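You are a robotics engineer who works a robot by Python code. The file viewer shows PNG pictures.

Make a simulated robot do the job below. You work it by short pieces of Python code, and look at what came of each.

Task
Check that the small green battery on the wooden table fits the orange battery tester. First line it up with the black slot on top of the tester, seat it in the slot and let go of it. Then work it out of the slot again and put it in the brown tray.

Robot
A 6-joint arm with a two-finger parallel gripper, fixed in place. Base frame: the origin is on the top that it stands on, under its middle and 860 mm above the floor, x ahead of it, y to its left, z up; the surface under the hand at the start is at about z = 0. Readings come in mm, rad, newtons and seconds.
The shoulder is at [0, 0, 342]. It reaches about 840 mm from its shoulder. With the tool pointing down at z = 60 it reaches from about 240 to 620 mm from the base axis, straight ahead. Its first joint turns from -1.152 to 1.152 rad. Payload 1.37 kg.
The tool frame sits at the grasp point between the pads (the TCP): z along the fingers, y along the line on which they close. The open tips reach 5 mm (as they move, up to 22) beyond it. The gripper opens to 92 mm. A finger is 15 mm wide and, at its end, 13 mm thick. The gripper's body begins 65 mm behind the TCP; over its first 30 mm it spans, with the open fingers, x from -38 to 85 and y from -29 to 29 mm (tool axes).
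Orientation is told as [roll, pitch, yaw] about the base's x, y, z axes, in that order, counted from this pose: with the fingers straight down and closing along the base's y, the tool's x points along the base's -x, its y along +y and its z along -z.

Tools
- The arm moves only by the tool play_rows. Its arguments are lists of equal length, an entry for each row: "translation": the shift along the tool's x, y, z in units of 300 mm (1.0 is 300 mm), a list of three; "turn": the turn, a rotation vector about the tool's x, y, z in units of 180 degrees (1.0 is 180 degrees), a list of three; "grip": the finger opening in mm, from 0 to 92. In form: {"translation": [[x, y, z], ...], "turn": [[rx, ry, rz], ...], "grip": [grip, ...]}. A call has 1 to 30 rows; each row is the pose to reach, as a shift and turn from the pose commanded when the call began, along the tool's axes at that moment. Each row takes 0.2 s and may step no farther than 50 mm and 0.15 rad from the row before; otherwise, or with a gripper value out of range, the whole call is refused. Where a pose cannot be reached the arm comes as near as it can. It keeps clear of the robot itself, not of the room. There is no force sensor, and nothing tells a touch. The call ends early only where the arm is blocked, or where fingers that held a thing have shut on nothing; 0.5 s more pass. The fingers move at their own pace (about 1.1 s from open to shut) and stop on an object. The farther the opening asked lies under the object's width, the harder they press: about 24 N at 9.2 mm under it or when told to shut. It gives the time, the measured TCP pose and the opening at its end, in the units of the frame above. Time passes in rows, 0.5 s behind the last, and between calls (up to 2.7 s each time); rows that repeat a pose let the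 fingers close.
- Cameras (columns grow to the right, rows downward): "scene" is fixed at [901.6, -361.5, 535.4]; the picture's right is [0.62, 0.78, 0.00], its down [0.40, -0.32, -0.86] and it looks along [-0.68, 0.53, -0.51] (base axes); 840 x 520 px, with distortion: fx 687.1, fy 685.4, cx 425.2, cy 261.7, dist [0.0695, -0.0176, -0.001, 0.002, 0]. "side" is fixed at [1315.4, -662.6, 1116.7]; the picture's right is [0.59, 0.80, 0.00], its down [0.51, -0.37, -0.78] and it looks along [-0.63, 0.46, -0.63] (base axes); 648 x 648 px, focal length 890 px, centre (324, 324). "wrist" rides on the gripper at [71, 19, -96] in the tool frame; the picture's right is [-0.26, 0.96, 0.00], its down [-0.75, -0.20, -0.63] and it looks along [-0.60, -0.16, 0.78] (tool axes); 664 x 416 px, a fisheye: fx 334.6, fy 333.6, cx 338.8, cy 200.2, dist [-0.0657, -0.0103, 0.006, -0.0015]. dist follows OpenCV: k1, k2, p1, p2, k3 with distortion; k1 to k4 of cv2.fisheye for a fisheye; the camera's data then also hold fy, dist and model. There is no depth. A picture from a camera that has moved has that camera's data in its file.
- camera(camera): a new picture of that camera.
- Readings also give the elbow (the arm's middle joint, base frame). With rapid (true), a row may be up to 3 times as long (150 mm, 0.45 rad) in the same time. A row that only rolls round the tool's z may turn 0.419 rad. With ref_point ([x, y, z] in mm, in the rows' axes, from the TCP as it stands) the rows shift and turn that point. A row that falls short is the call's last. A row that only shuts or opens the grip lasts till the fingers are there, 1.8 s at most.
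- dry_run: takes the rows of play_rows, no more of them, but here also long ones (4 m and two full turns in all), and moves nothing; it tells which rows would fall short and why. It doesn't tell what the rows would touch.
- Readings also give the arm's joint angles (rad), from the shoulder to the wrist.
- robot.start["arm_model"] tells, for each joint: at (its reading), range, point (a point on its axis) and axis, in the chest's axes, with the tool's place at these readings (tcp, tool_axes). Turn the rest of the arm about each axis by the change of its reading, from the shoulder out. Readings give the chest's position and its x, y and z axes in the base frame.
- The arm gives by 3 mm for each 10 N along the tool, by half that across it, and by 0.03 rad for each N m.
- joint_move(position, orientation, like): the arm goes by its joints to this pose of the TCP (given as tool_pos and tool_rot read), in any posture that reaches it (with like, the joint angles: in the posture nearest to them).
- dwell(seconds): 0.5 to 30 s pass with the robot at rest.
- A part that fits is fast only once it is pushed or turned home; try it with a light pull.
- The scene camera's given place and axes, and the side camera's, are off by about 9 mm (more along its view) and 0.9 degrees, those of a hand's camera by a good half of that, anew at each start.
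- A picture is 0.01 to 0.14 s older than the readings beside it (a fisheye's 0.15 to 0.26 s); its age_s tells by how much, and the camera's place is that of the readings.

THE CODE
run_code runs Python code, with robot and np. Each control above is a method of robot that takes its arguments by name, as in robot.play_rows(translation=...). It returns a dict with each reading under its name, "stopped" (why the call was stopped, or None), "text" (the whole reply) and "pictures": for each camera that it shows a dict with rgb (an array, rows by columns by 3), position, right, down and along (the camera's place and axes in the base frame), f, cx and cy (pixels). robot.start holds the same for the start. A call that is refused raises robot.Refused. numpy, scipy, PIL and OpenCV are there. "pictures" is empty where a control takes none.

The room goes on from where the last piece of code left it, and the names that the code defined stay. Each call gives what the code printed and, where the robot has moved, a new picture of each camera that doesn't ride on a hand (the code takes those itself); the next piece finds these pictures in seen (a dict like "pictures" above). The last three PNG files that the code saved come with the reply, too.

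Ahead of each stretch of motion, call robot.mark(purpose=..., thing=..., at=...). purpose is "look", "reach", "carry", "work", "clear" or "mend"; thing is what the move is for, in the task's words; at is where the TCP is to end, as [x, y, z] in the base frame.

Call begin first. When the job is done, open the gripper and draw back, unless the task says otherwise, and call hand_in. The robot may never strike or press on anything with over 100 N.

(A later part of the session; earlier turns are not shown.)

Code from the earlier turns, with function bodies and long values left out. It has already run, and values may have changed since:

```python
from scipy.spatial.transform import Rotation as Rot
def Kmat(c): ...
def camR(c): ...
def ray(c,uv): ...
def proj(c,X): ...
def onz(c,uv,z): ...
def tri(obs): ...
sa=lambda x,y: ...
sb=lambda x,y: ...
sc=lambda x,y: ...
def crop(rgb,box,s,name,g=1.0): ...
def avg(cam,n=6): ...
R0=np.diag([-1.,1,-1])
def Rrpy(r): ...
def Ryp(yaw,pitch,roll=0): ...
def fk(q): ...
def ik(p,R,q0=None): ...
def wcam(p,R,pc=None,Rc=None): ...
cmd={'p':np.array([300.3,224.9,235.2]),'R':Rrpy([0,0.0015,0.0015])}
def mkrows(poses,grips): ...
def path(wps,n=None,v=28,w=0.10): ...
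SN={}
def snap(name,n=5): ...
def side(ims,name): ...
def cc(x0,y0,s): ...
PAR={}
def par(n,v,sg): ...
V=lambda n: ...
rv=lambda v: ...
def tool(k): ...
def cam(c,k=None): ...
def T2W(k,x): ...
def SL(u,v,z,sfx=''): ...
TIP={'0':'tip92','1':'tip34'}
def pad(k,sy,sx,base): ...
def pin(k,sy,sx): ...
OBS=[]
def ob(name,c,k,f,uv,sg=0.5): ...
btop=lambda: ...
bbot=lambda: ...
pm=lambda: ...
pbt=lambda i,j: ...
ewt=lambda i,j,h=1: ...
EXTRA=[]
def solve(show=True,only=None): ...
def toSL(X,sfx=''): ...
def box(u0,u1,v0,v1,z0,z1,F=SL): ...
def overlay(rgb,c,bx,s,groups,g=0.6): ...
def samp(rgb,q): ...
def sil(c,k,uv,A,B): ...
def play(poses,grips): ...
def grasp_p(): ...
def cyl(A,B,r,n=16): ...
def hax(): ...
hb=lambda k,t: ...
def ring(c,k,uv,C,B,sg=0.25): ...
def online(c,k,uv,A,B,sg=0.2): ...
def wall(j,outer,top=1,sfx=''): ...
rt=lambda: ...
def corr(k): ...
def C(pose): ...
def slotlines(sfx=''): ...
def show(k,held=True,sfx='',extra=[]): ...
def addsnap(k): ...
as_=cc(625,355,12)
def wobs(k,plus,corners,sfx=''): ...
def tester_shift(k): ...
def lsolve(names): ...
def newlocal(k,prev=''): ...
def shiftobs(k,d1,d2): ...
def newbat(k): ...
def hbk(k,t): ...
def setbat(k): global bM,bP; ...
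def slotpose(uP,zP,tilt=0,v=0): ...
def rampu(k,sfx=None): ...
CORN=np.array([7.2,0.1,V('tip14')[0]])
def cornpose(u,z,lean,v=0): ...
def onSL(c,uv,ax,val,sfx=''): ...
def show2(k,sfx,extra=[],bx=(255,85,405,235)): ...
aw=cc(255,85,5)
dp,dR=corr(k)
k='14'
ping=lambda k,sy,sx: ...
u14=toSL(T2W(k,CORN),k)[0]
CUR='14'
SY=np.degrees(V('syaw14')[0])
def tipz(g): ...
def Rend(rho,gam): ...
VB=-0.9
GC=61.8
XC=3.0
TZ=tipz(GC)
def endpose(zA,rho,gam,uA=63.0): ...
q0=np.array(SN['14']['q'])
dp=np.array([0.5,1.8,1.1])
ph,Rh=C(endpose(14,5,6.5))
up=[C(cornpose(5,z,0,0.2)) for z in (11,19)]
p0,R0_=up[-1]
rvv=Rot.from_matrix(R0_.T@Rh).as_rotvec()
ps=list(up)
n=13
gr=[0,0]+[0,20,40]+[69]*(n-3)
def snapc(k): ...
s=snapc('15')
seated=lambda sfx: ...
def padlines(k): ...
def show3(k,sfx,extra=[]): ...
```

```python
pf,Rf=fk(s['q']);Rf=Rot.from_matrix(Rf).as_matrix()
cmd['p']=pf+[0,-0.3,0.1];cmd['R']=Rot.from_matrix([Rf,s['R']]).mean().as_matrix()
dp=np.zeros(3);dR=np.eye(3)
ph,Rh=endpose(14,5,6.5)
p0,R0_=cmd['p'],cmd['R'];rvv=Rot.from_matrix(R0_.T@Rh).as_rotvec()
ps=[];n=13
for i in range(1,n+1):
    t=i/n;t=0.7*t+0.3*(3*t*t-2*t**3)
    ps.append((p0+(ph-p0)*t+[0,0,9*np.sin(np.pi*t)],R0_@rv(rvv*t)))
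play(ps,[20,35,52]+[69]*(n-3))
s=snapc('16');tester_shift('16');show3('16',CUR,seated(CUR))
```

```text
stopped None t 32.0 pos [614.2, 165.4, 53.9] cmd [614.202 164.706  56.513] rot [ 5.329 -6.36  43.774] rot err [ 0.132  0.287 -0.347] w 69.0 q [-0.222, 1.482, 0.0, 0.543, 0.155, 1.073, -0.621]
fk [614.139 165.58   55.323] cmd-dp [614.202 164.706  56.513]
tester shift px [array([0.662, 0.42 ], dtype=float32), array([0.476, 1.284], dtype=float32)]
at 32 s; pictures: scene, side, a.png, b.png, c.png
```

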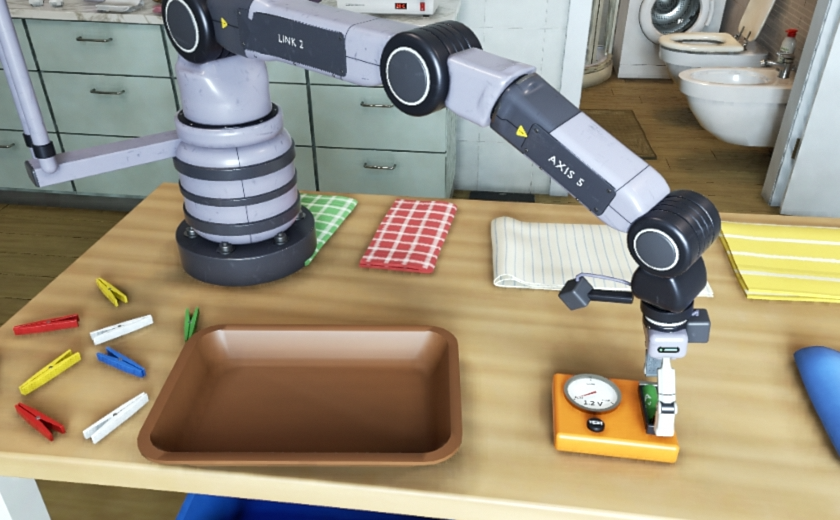

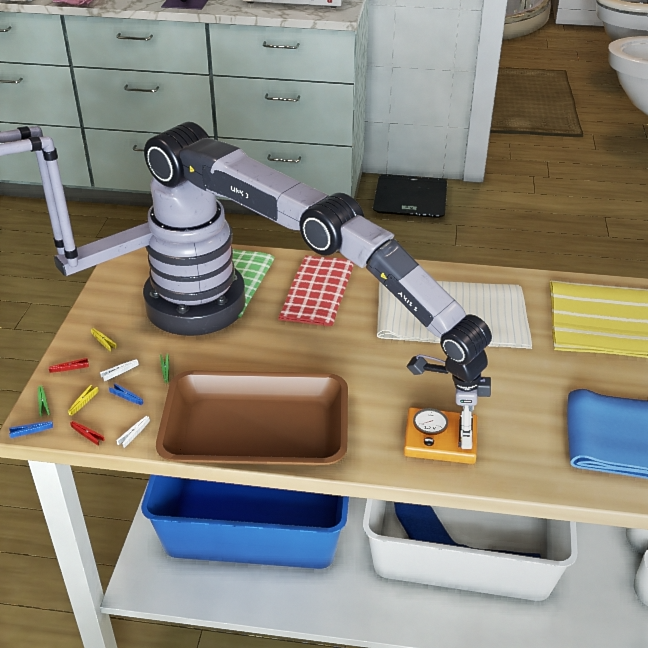

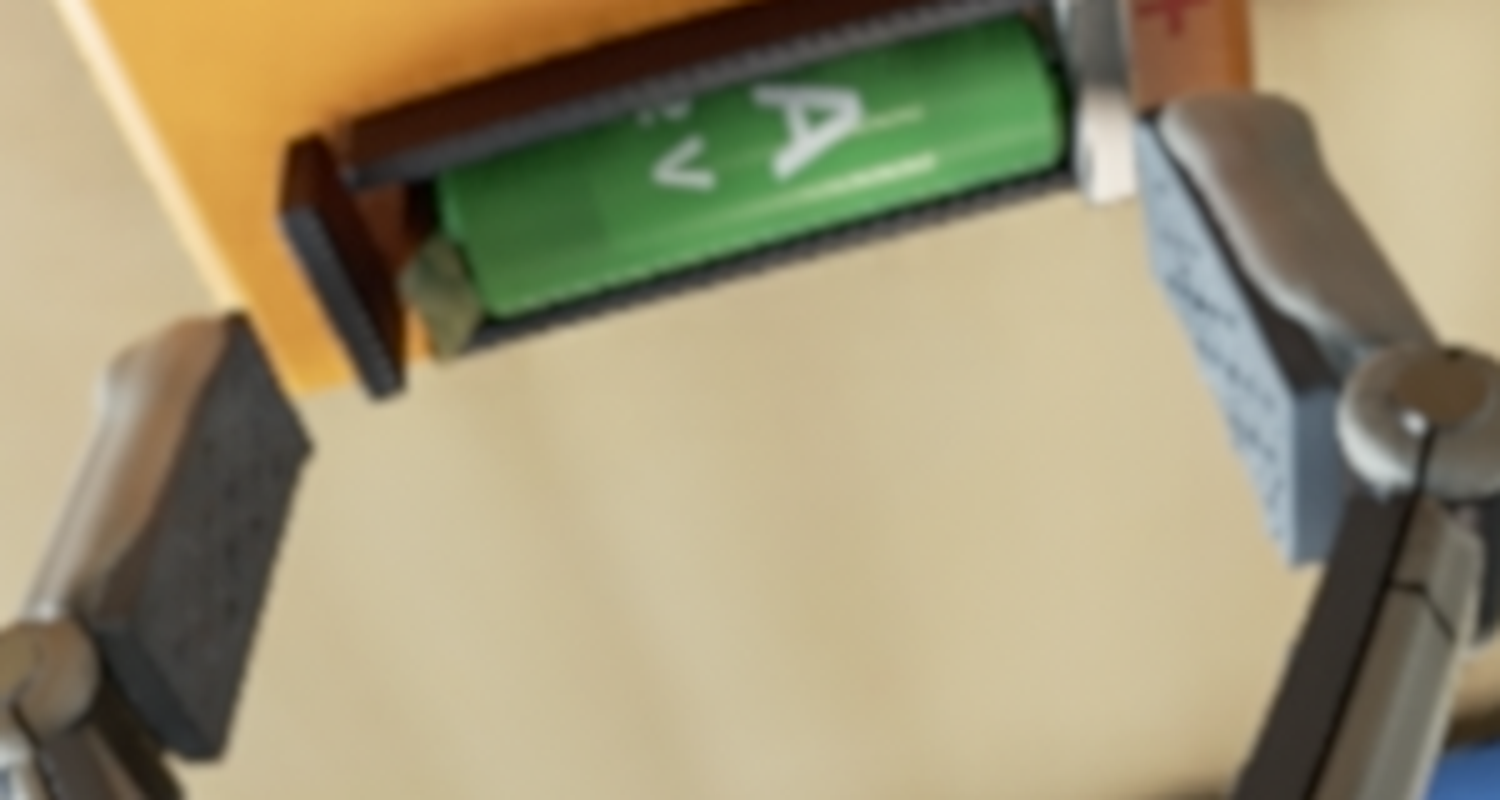

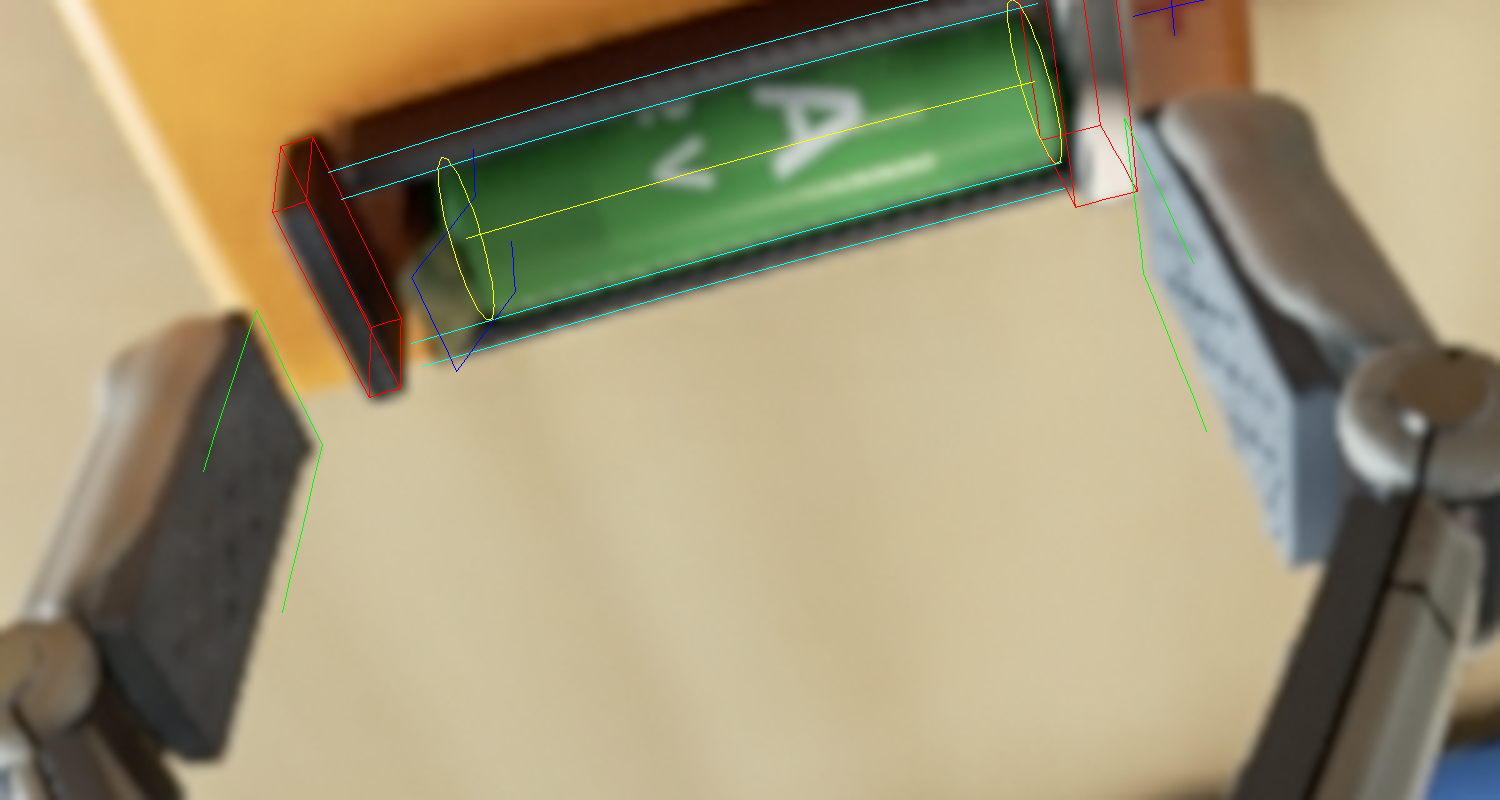

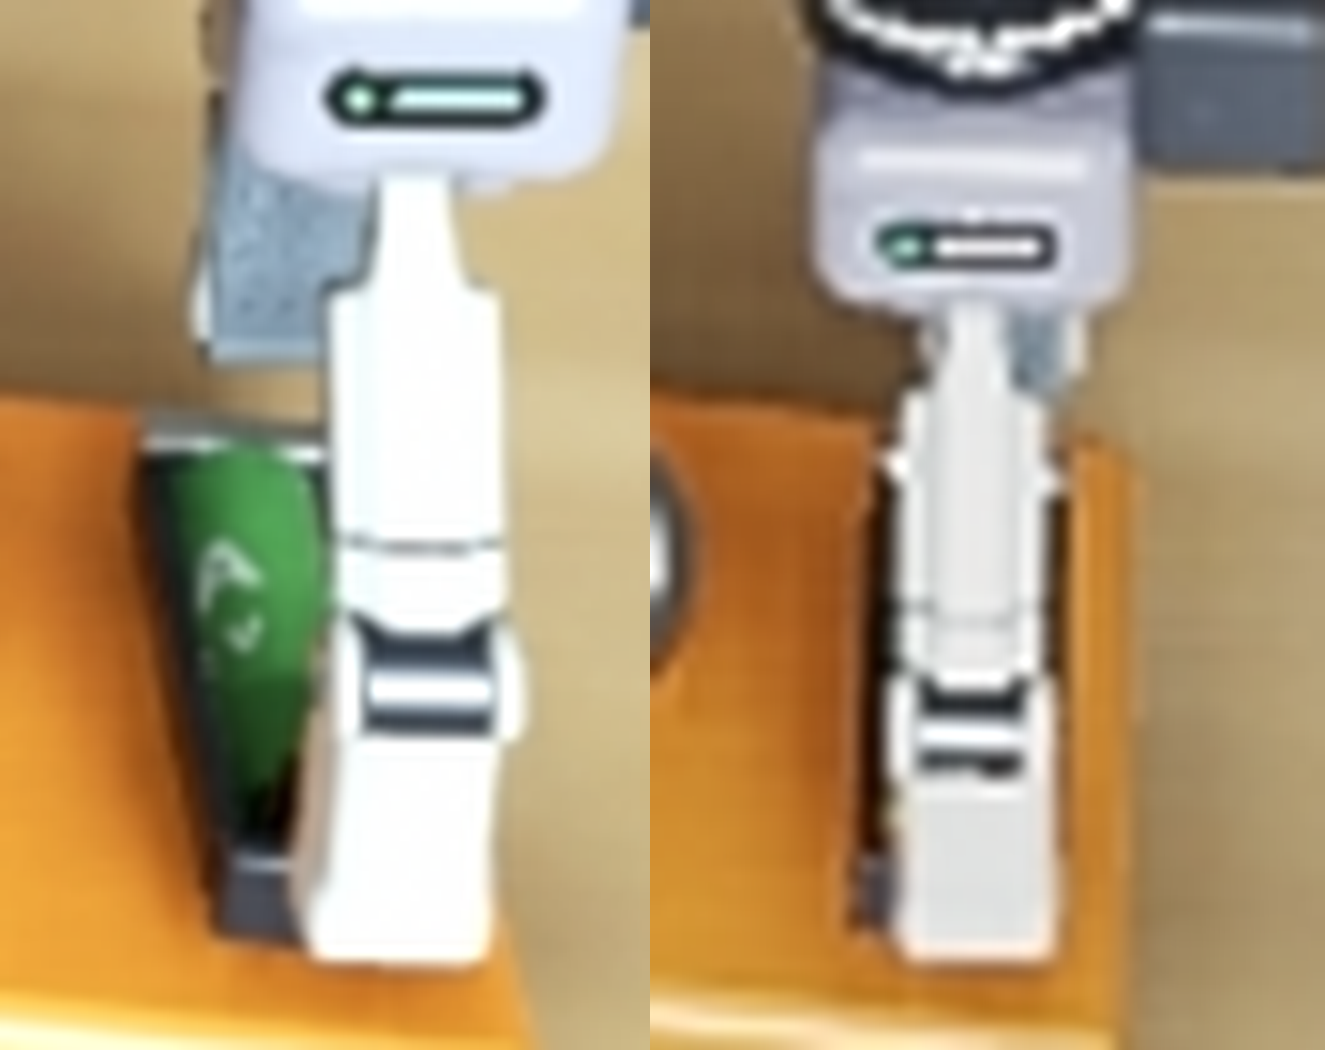

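```python
s=SN['16'];G=slotlines(CUR)+seated(CUR)+padlines('16')
side([crop(s['W']['rgb'],(385,88,460,178),10,None,0.6),overlay(s['W']['rgb'],cam('W','16'),(385,88,460,178),10,G,0.6)],'a.png')
side([crop(s['W']['rgb'],(245,125,320,215),10,None,0.5),overlay(s['W']['rgb'],cam('W','16'),(245,125,320,215),10,G,0.5)],'b.png')
print(toSL(cam('W','16')['position'],CUR))
```

```text
[ 24.813 -79.552 117.881]
at 32 s; pictures: a.png, b.png
```

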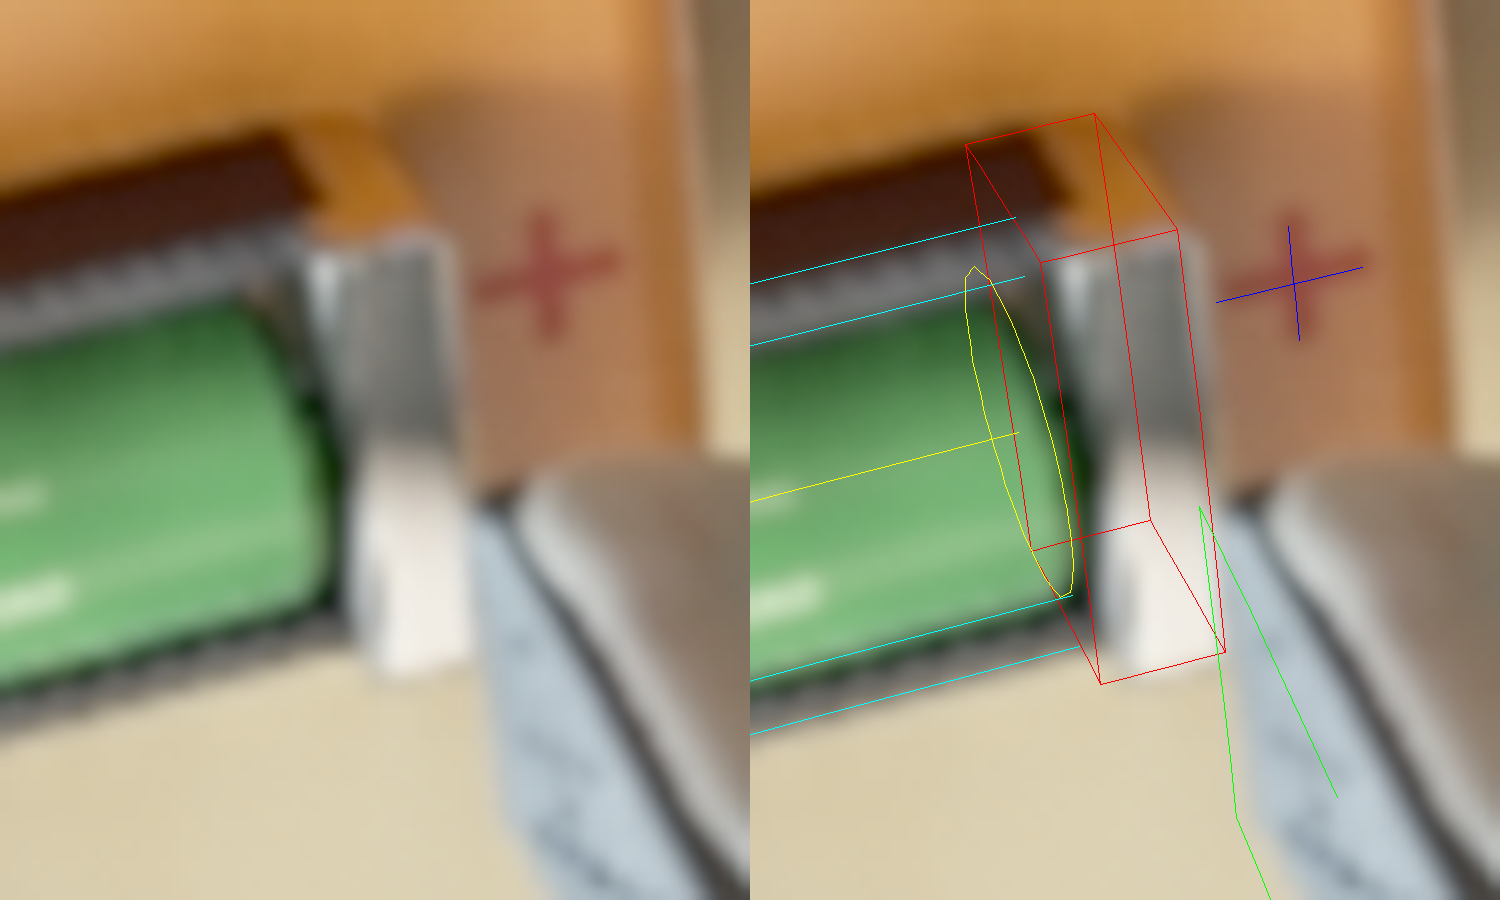

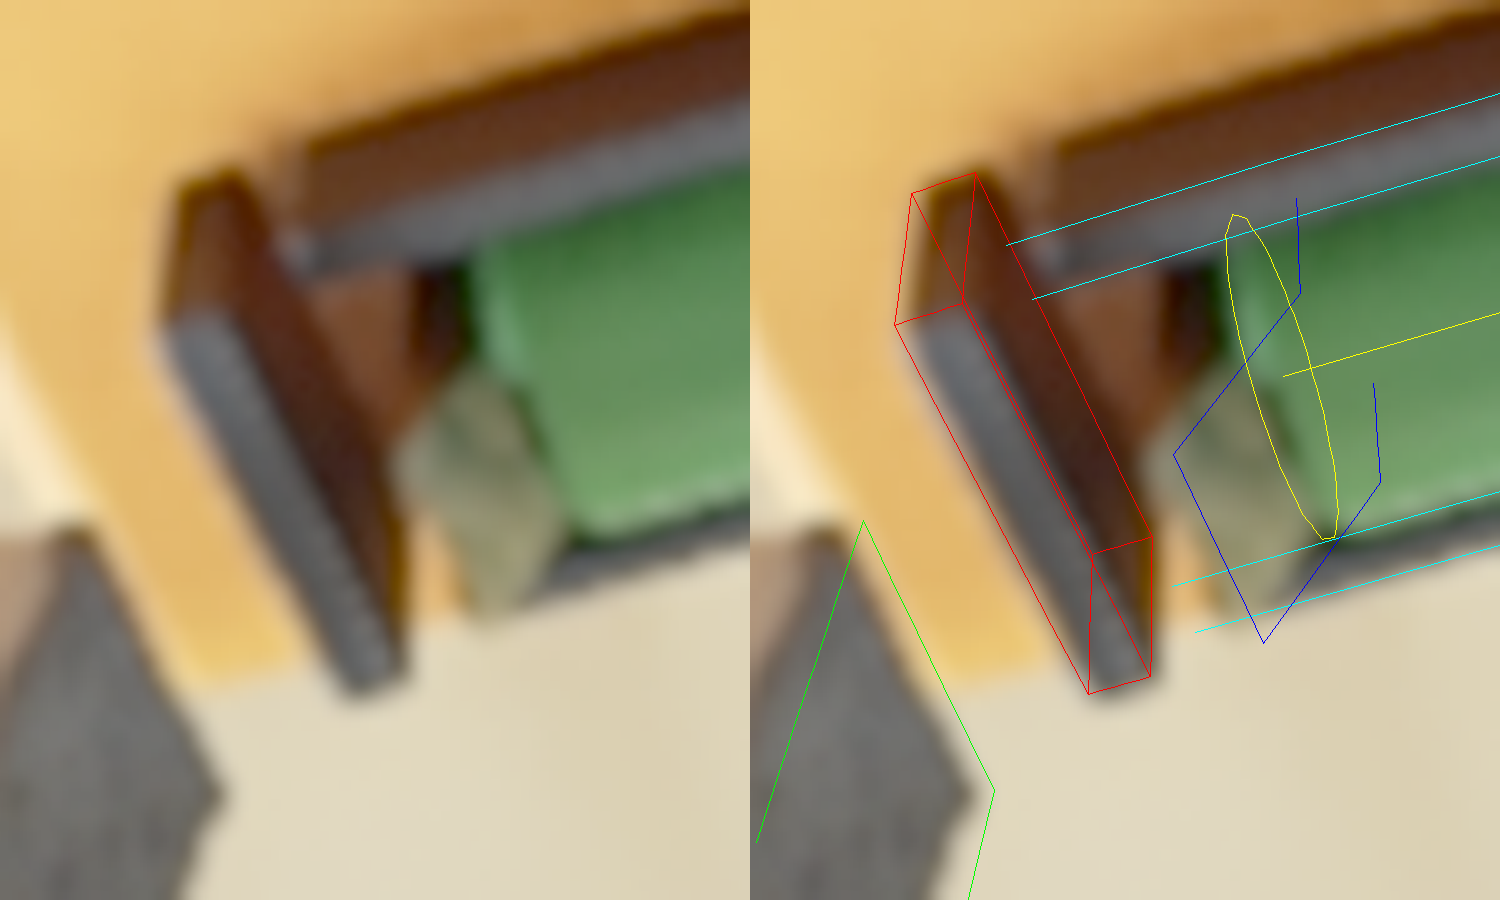

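```python
k='16';_tp=V('tp16').copy();newlocal(k,'14');par('tp16',_tp,0.5);shiftobs(k,[0.68,0.39],[0.42,0.95])
for n in('pb','ew','sw'): par(n,V(n),[0.4]*len(V(n)))
PAR['pb'][2][1]=0.1;PAR['sw'][2][:2]=0.1
aw=cc(385,88,10)
wobs(k,(546,277),[(372,103),None,(450,226),(492,655),(308,256),(372,686)],k)
a=cc(245,125,10);E=lambda i,j,h:(lambda:SL(V('ew')[0]+i*V('ew')[1],j*V('ew')[2],h*V('ew')[3],k))
for f,u in [(E(1,-1,0),(173,182)),(E(0,-1,0),(240,163)),(E(1,-1,1),(153,335)),(E(0,-1,1),(225,312)),(E(1,1,1),(345,707)),(E(0,1,1),(412,686))]: ob('ew','W',k,f,a(*u),0.6)
for u,w_ in [(a(500,75),wall(-1,1,0,k)),(a(600,150),wall(-1,1,1,k)),(a(600,207),wall(-1,0,1,k)),(a(650,576),wall(1,1,1,k)),(aw(100,165),wall(-1,1,0,k)),(aw(100,262),wall(-1,1,1,k)),(aw(100,327),wall(-1,0,1,k)),(aw(150,703),wall(1,1,1,k))]: EXTRA.append(online('W',k,u,*w_))
par('bv',[-0.9,-0.9],0.5);par('batr',7.1,0.2)
A_=lambda:SL(0,V('bv')[0],V('batr')[0],k);B_=lambda:SL(50,V('bv')[1],V('batr')[0],k)
for u in(a(680,515),aw(150,655)): EXTRA.append(sil('W',k,u,A_,B_))
par('tip69',tipz(69),1);TIP[k]='tip69'
ob('f','W',k,pad(k,-1,1,0),a(92,525),1);ob('f','W',k,pad(k,-1,-1,0),a(230,797),1);ob('f','W',k,pad(k,1,1,0),aw(470,497),1);ob('f','W',k,pad(k,1,-1,0),aw(502,815),1)
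ob('f','W',k,pin(k,1,1),cc(205,115,5)(1441,388),0.7)
ob('f','S',k,pad(k,1,1,0),cc(625,340,10)(208,360),0.4)
lsolve(['so'+k,'syaw'+k,'tp'+k,'tr'+k,'pb','ew','sw','bv','batr','tip69']);print(tipz(69))
for sy in(1,-1): print(sy,[toSL(T2W(k,[x,sy*34.5,V('tip69')[0]]),k) for x in(7.2,3,-7.2)])
print(corr(k)[0],np.degrees(Rot.from_matrix(corr(k)[1]).as_rotvec()))
```

```text
so16 [590.071 188.201  24.898] +- [0.146 0.108 0.02 ]
syaw16 [-0.791] +- [0.002]
tp16 [ 0.067 -0.543  1.493] +- [0.187 0.245 0.311]
tr16 [ 0.    -0.001  0.002] +- [0.003 0.003 0.002]
pb [ 6.112 10.744 10.593] +- [0.216 0.088 0.248]
ew [59.761  3.05  10.688 10.377] +- [0.237 0.189 0.133 0.268]
sw [8.157 2.819 7.535] +- [0.079 0.083 0.201]
bv [-0.486 -0.929] +- [0.41  0.372]
batr [7.223] +- [0.154]
tip69 [13.19] +- [0.265]
res [-0.3 -0.2  0.2  0.   2.   0.8 -1.4  0.5 -0.1 -0.1  0.5 -0.7 -0.7  0.7 -1.4 -0.1 -0.4  1.1 -0.5  0.6  0.1 -0.5 -0.2 -0.5  0.5 -0.4  0.3 -0.1 -0.4
 -0.4 -1.2 -0.9  1.  -0.3  1.3 -1.3 -2.3  1.9  0.5 -0.3 -0.2  1.  -0.  -0.7  0.1 -0.3  0.3  0.8 -0.2  0.6]
12.633400710645553
1 [array([-2.035, -4.766, 19.796]), array([-1.978, -0.593, 20.266]), array([-1.841,  9.542, 21.406])]
-1 [array([66.675, -4.987, 13.48 ]), array([66.732, -0.814, 13.95 ]), array([66.869,  9.322, 15.091])]
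[-0.065 -0.151  1.12 ] [-0.144 -0.213  0.226]
at 32 s; pictures: none, as the robot has not moved
```

```python
CUR='16';SY=np.degrees(V('syaw16')[0]);dp,dR=corr('16')
_t=tipz
tipz=lambda g:_t(g)+0.55*np.clip((g-34)/30,0,1)
VB=-0.6;GC=61.5;TZ=tipz(GC)
pe,Re=endpose(5.9,4.7,5.2,62.6);print(toSL(pe+Re@[XC,GC/2,TZ],CUR),ik(pe,Re,SN['16']['q']))
robot.mark(purpose='work',thing='small green battery out of the slot',at=endpose(6.2,17.5,15,62.6)[0].round(1).tolist())
ps=[C(endpose(*a,62.6)) for a in[(11,5,6),(8.3,4.8,5.6),(6.4,4.7,5.3),(5.9,4.7,5.2),(5.9,4.7,5.2)]]
play(ps,[65.5]*4+[57.5])
s=snapc('17');tester_shift('17')
def show3(k,sfx,extra=[]):
    s=SN[k];G=slotlines(sfx)+extra+padlines(k);bx=(225,95,475,225)
    crop(s['W']['rgb'],bx,6,'a.png',0.7);overlay(s['W']['rgb'],cam('W',k),bx,6,G,0.7).save('b.png')
    side([crop(s['S']['rgb'],(625,340,690,445),10,None,1.0),crop(s['D']['rgb'],(445,385,490,455),15,None,1.0)],'c.png')
show3('17',CUR,seated(CUR));g=s['g'];print(toSL(T2W('17',[XC,g/2,tipz(g)]),CUR),toSL(T2W('17',[XC,-g/2,tipz(g)]),CUR))
```

```text
[ 1.307 -0.6   10.939] (array([-0.227,  1.523,  0.   ,  0.469,  0.131,  1.118, -0.604]), np.float64(5.529063226192764e-13))
stopped None t 33.7 pos [613.1, 166.1, 50.0] cmd [614.077 165.127  49.913] rot [ 4.469 -5.042 44.576] rot err [-0.133  0.139  0.078] w 59.1 q [-0.229, 1.517, 0.0, 0.48, 0.129, 1.117, -0.607]
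fk [612.891 165.87   49.605] cmd-dp [614.142 165.277  48.792]
tester shift px [array([ 0.668, -0.734], dtype=float32), array([ 0.384, -0.251], dtype=float32)]
[ 1.473 -1.401 11.118] [60.384 -1.25   6.403]
at 34 s; pictures: scene, side, a.png, b.png, c.png
```

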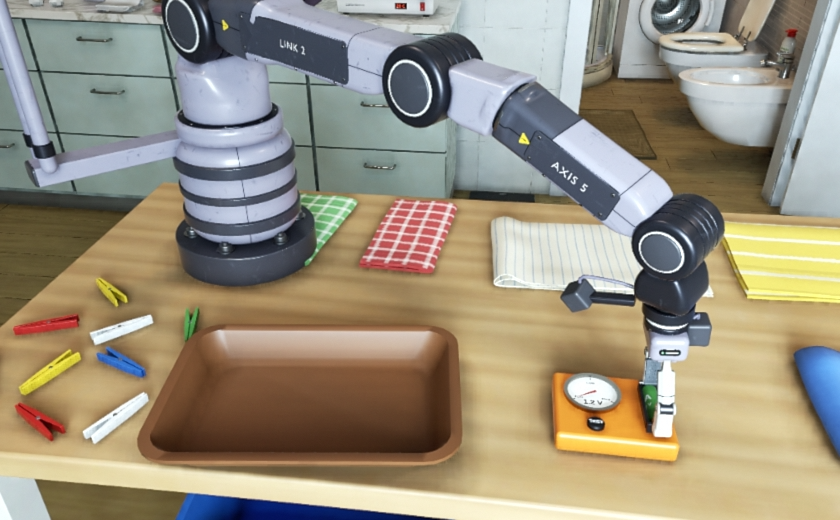

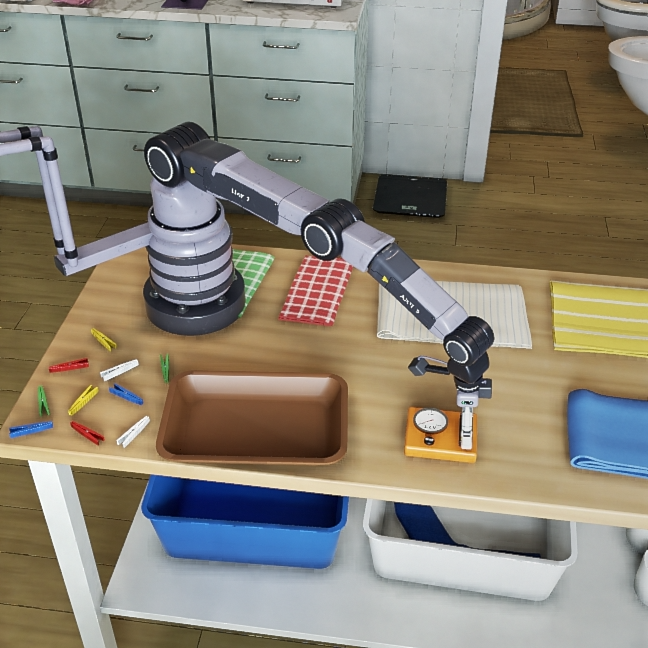

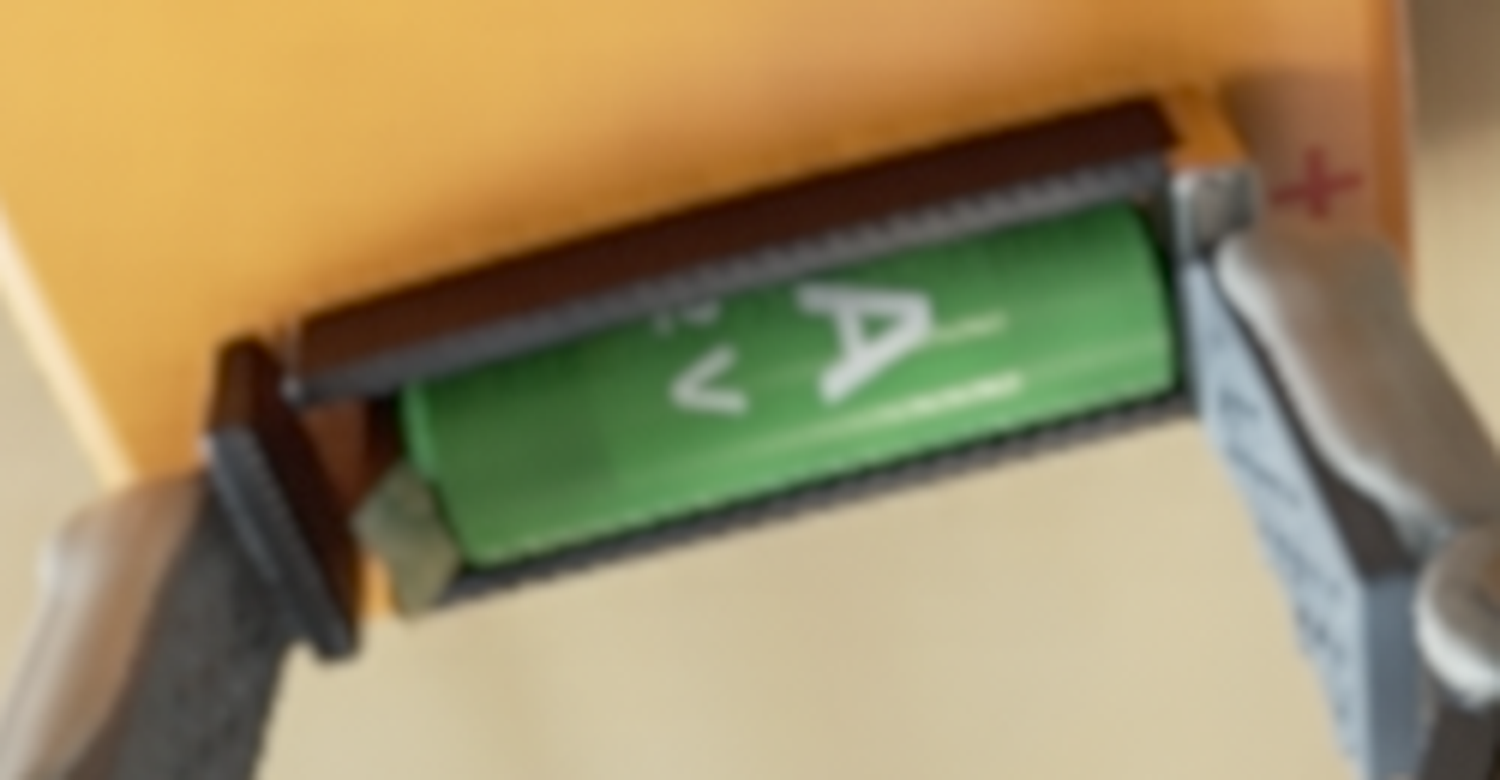

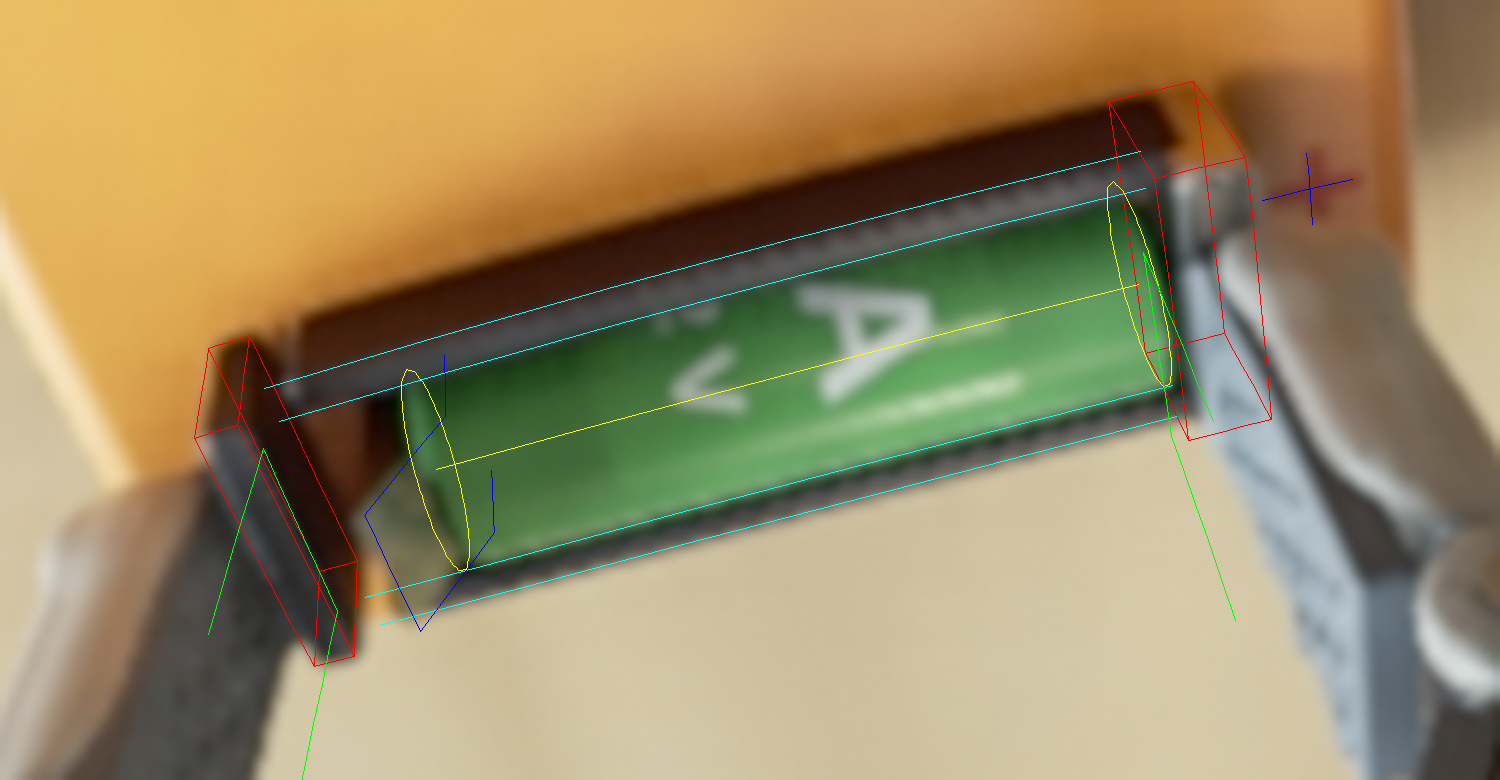

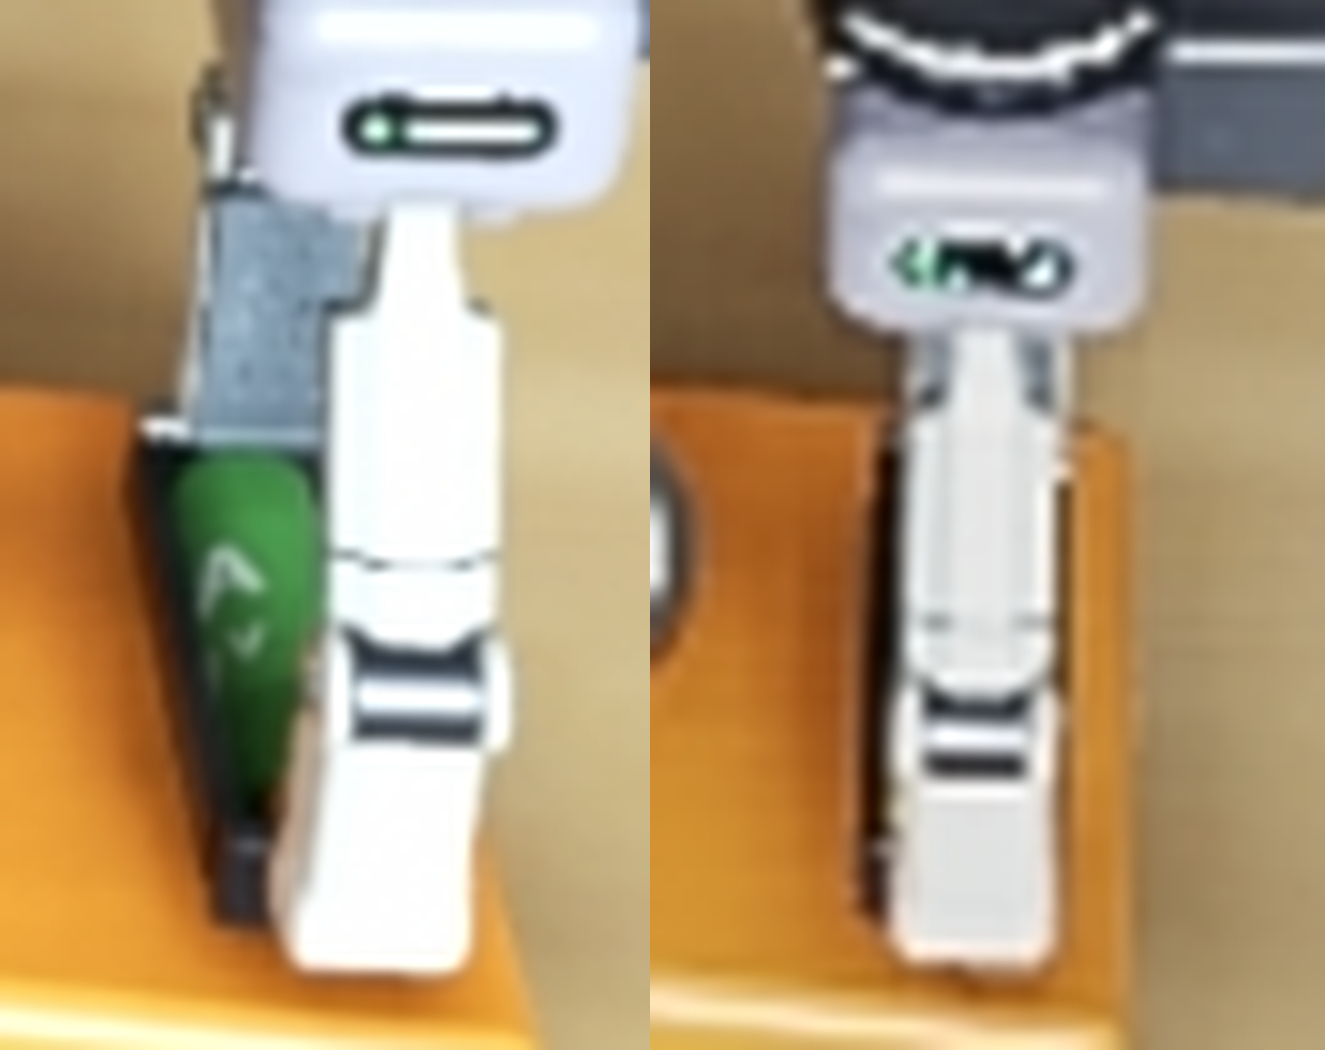

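```python
r=robot.dwell(seconds=0.5);cmd['r']=r;print(r['time_s'],r['gripper_width'],r['tool_pos'])
s=snapc('18');tester_shift('18')
show3('18',CUR,seated(CUR));g=s['g'];print(toSL(T2W('18',[XC,g/2,tipz(g)]),CUR),toSL(T2W('18',[XC,-g/2,tipz(g)]),CUR))
```

```text
34.2 59.1 [613.1, 166.1, 50.0]
fk [612.952 165.529  49.564] cmd-dp [614.142 165.277  48.792]
tester shift px [array([ 0.662, -0.733], dtype=float32), array([ 0.406, -0.25 ], dtype=float32)]
[ 1.758 -1.597 11.077] [60.669 -1.447  6.362]
at 34 s; pictures: scene, side, a.png, b.png, c.png
```

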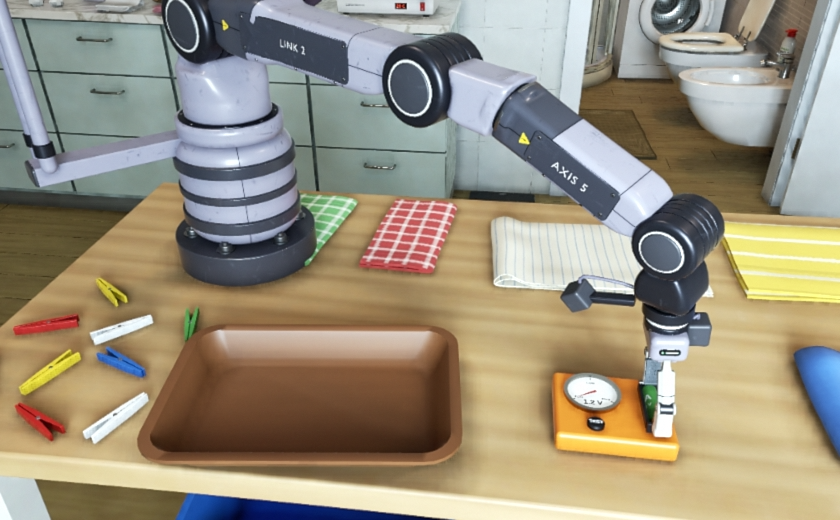

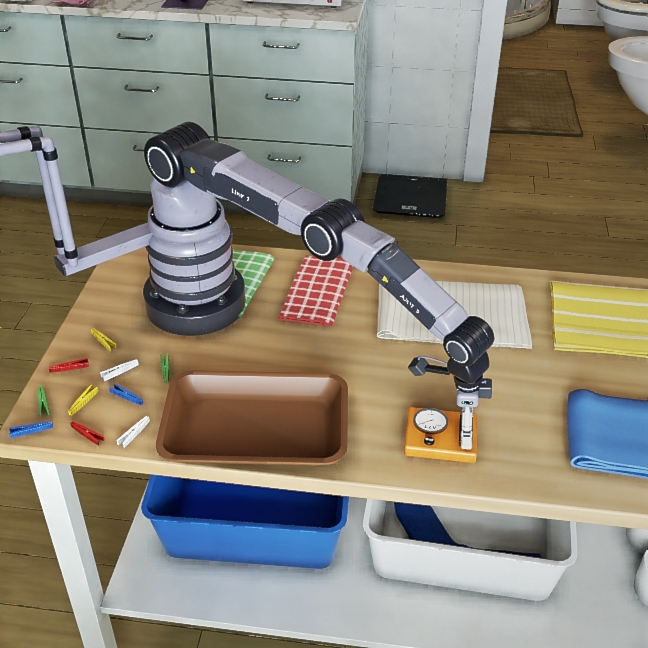

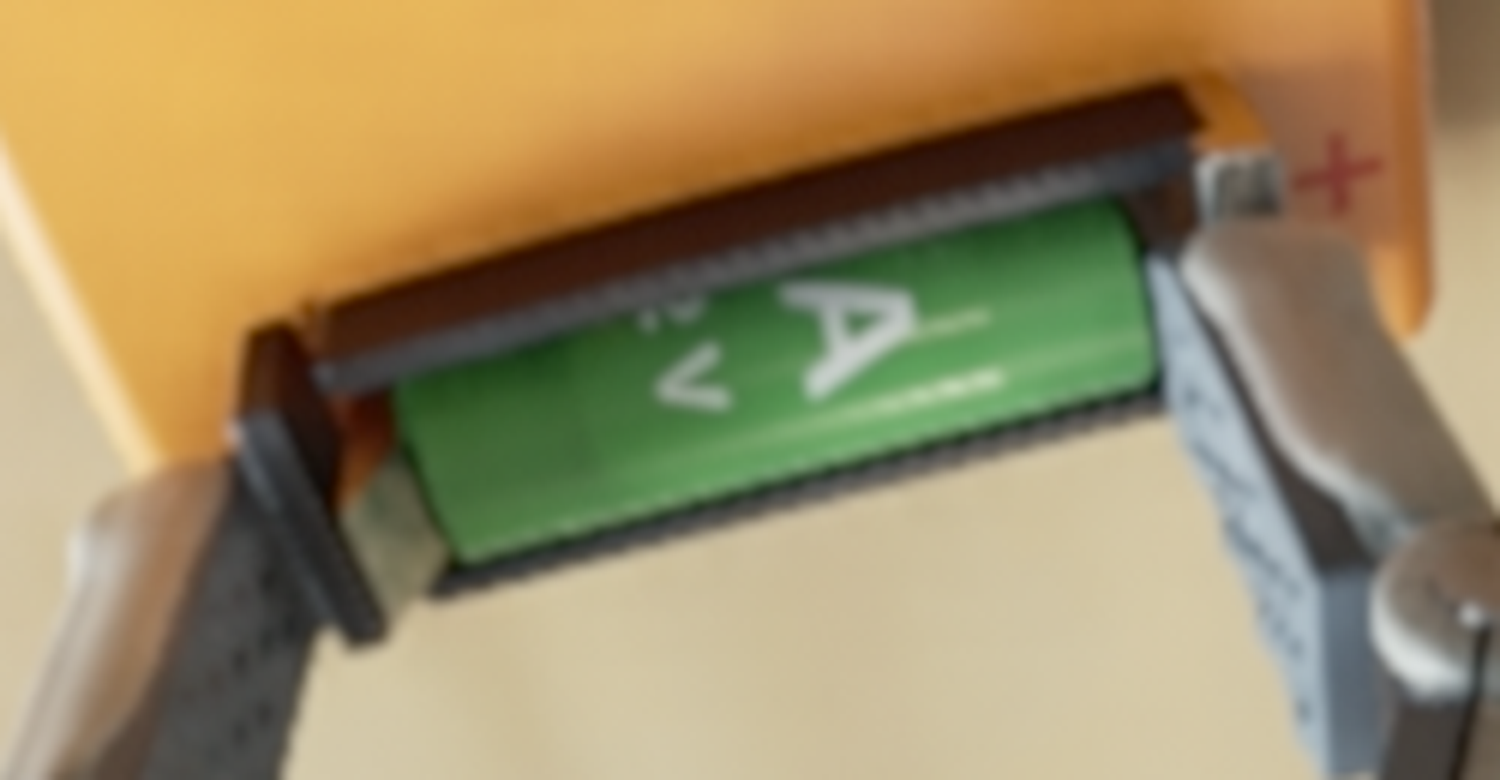

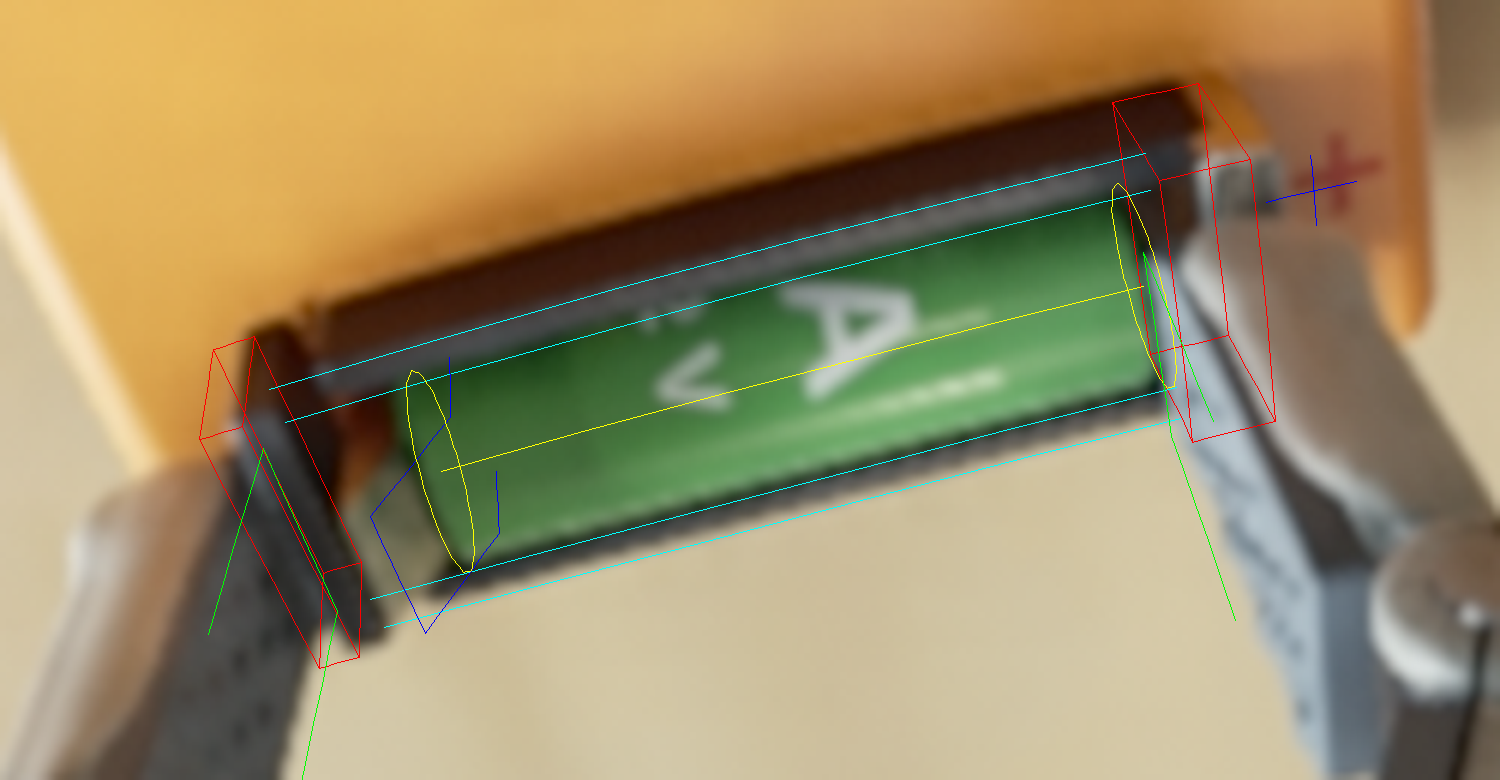

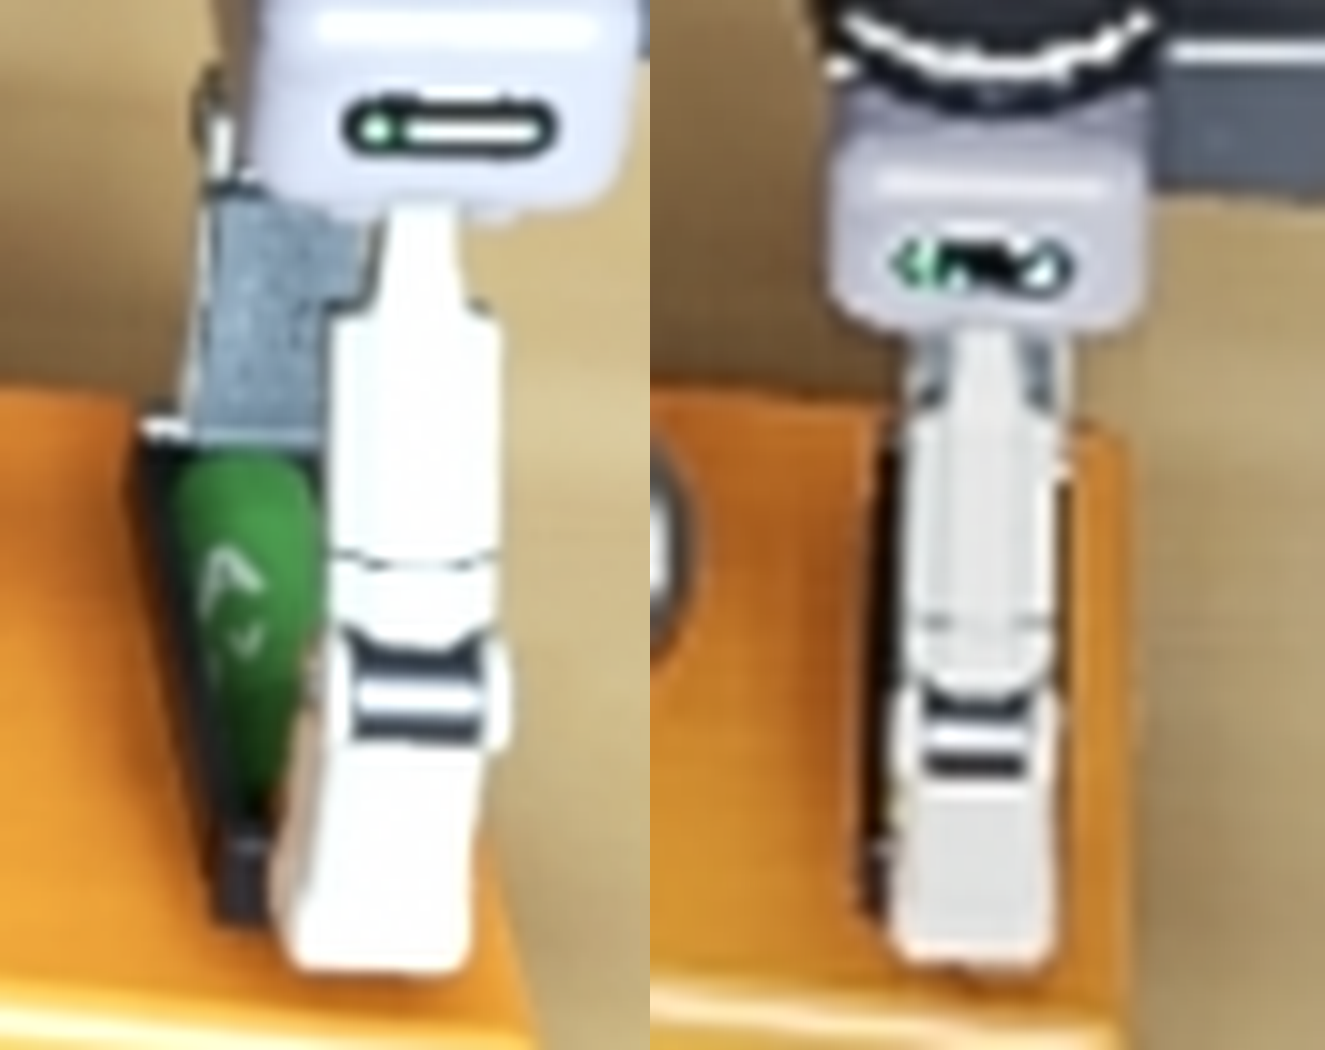

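```python
PV=np.array([XC,-29.6,tipz(59.1)])
piv=cmd['p']+cmd['R']@PV
def pivpose(rho,gam,dz=0):
    R=dR@Rend(rho,gam);return piv+[0,0,dz]-R@PV,R
ps=[pivpose(*a) for a in[(5.7,5.8,0.1),(7.3,6.9,0.3),(9.2,8.3,0.4),(11,9.6,0.4)]]
print([ik(p_,R_,SN['16']['q'])[0][3].round(2) for p_,R_ in ps])
play(ps,57.5)
s=snapc('19');tester_shift('19')
show3('19',CUR,seated(CUR));g=s['g'];print(toSL(T2W('19',[XC,g/2,tipz(g)]),CUR),toSL(T2W('19',[XC,-g/2,tipz(g)]),CUR))
```

```text
[np.float64(0.48), np.float64(0.49), np.float64(0.5), np.float64(0.5)]
stopped stopped in row 4: the held thing left the tool; the commanded pose is now the measured one t 35.2 pos [615.8, 163.4, 51.8] cmd [614.748 162.693  53.372] rot [ 9.683 -8.938 43.659] rot err [-1.244 -0.43   0.369] w 58.5 q [-0.194, 1.504, 0.0, 0.513, 0.255, 1.096, -0.695]
time_s: 35.2
tool_pos: [615.8, 163.4, 51.8]
tool_rot: [0.169, -0.156, 0.762]
gripper_width: 58.5
joint angles: [-0.194, 1.504, 0.0, 0.513, 0.255, 1.096, -0.695]
elbow: [352.8, 69.0, 334.6]
joints allow a turn about the tool's z of: [3.665, -2.269]
chest position: [-0.3, 0.1, 341.9]
chest axes: [[1.0, 0.0, 0.0], [0.0, 1.0, 0.0], [0.0, 0.0, 1.0]]
stopped in row 4: the held thing left the tool; the commanded pose is now the measured one
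fk [614.539 165.071  52.634] cmd-dp [614.813 162.844  52.252]
tester shift px [array([ 1.409, -1.383], dtype=float32), array([ 1.066, -0.659], dtype=float32)]
[ 2.247  0.357 17.013] [59.807  0.608  6.571]
at 35 s; pictures: scene, side, a.png, b.png, c.png
```

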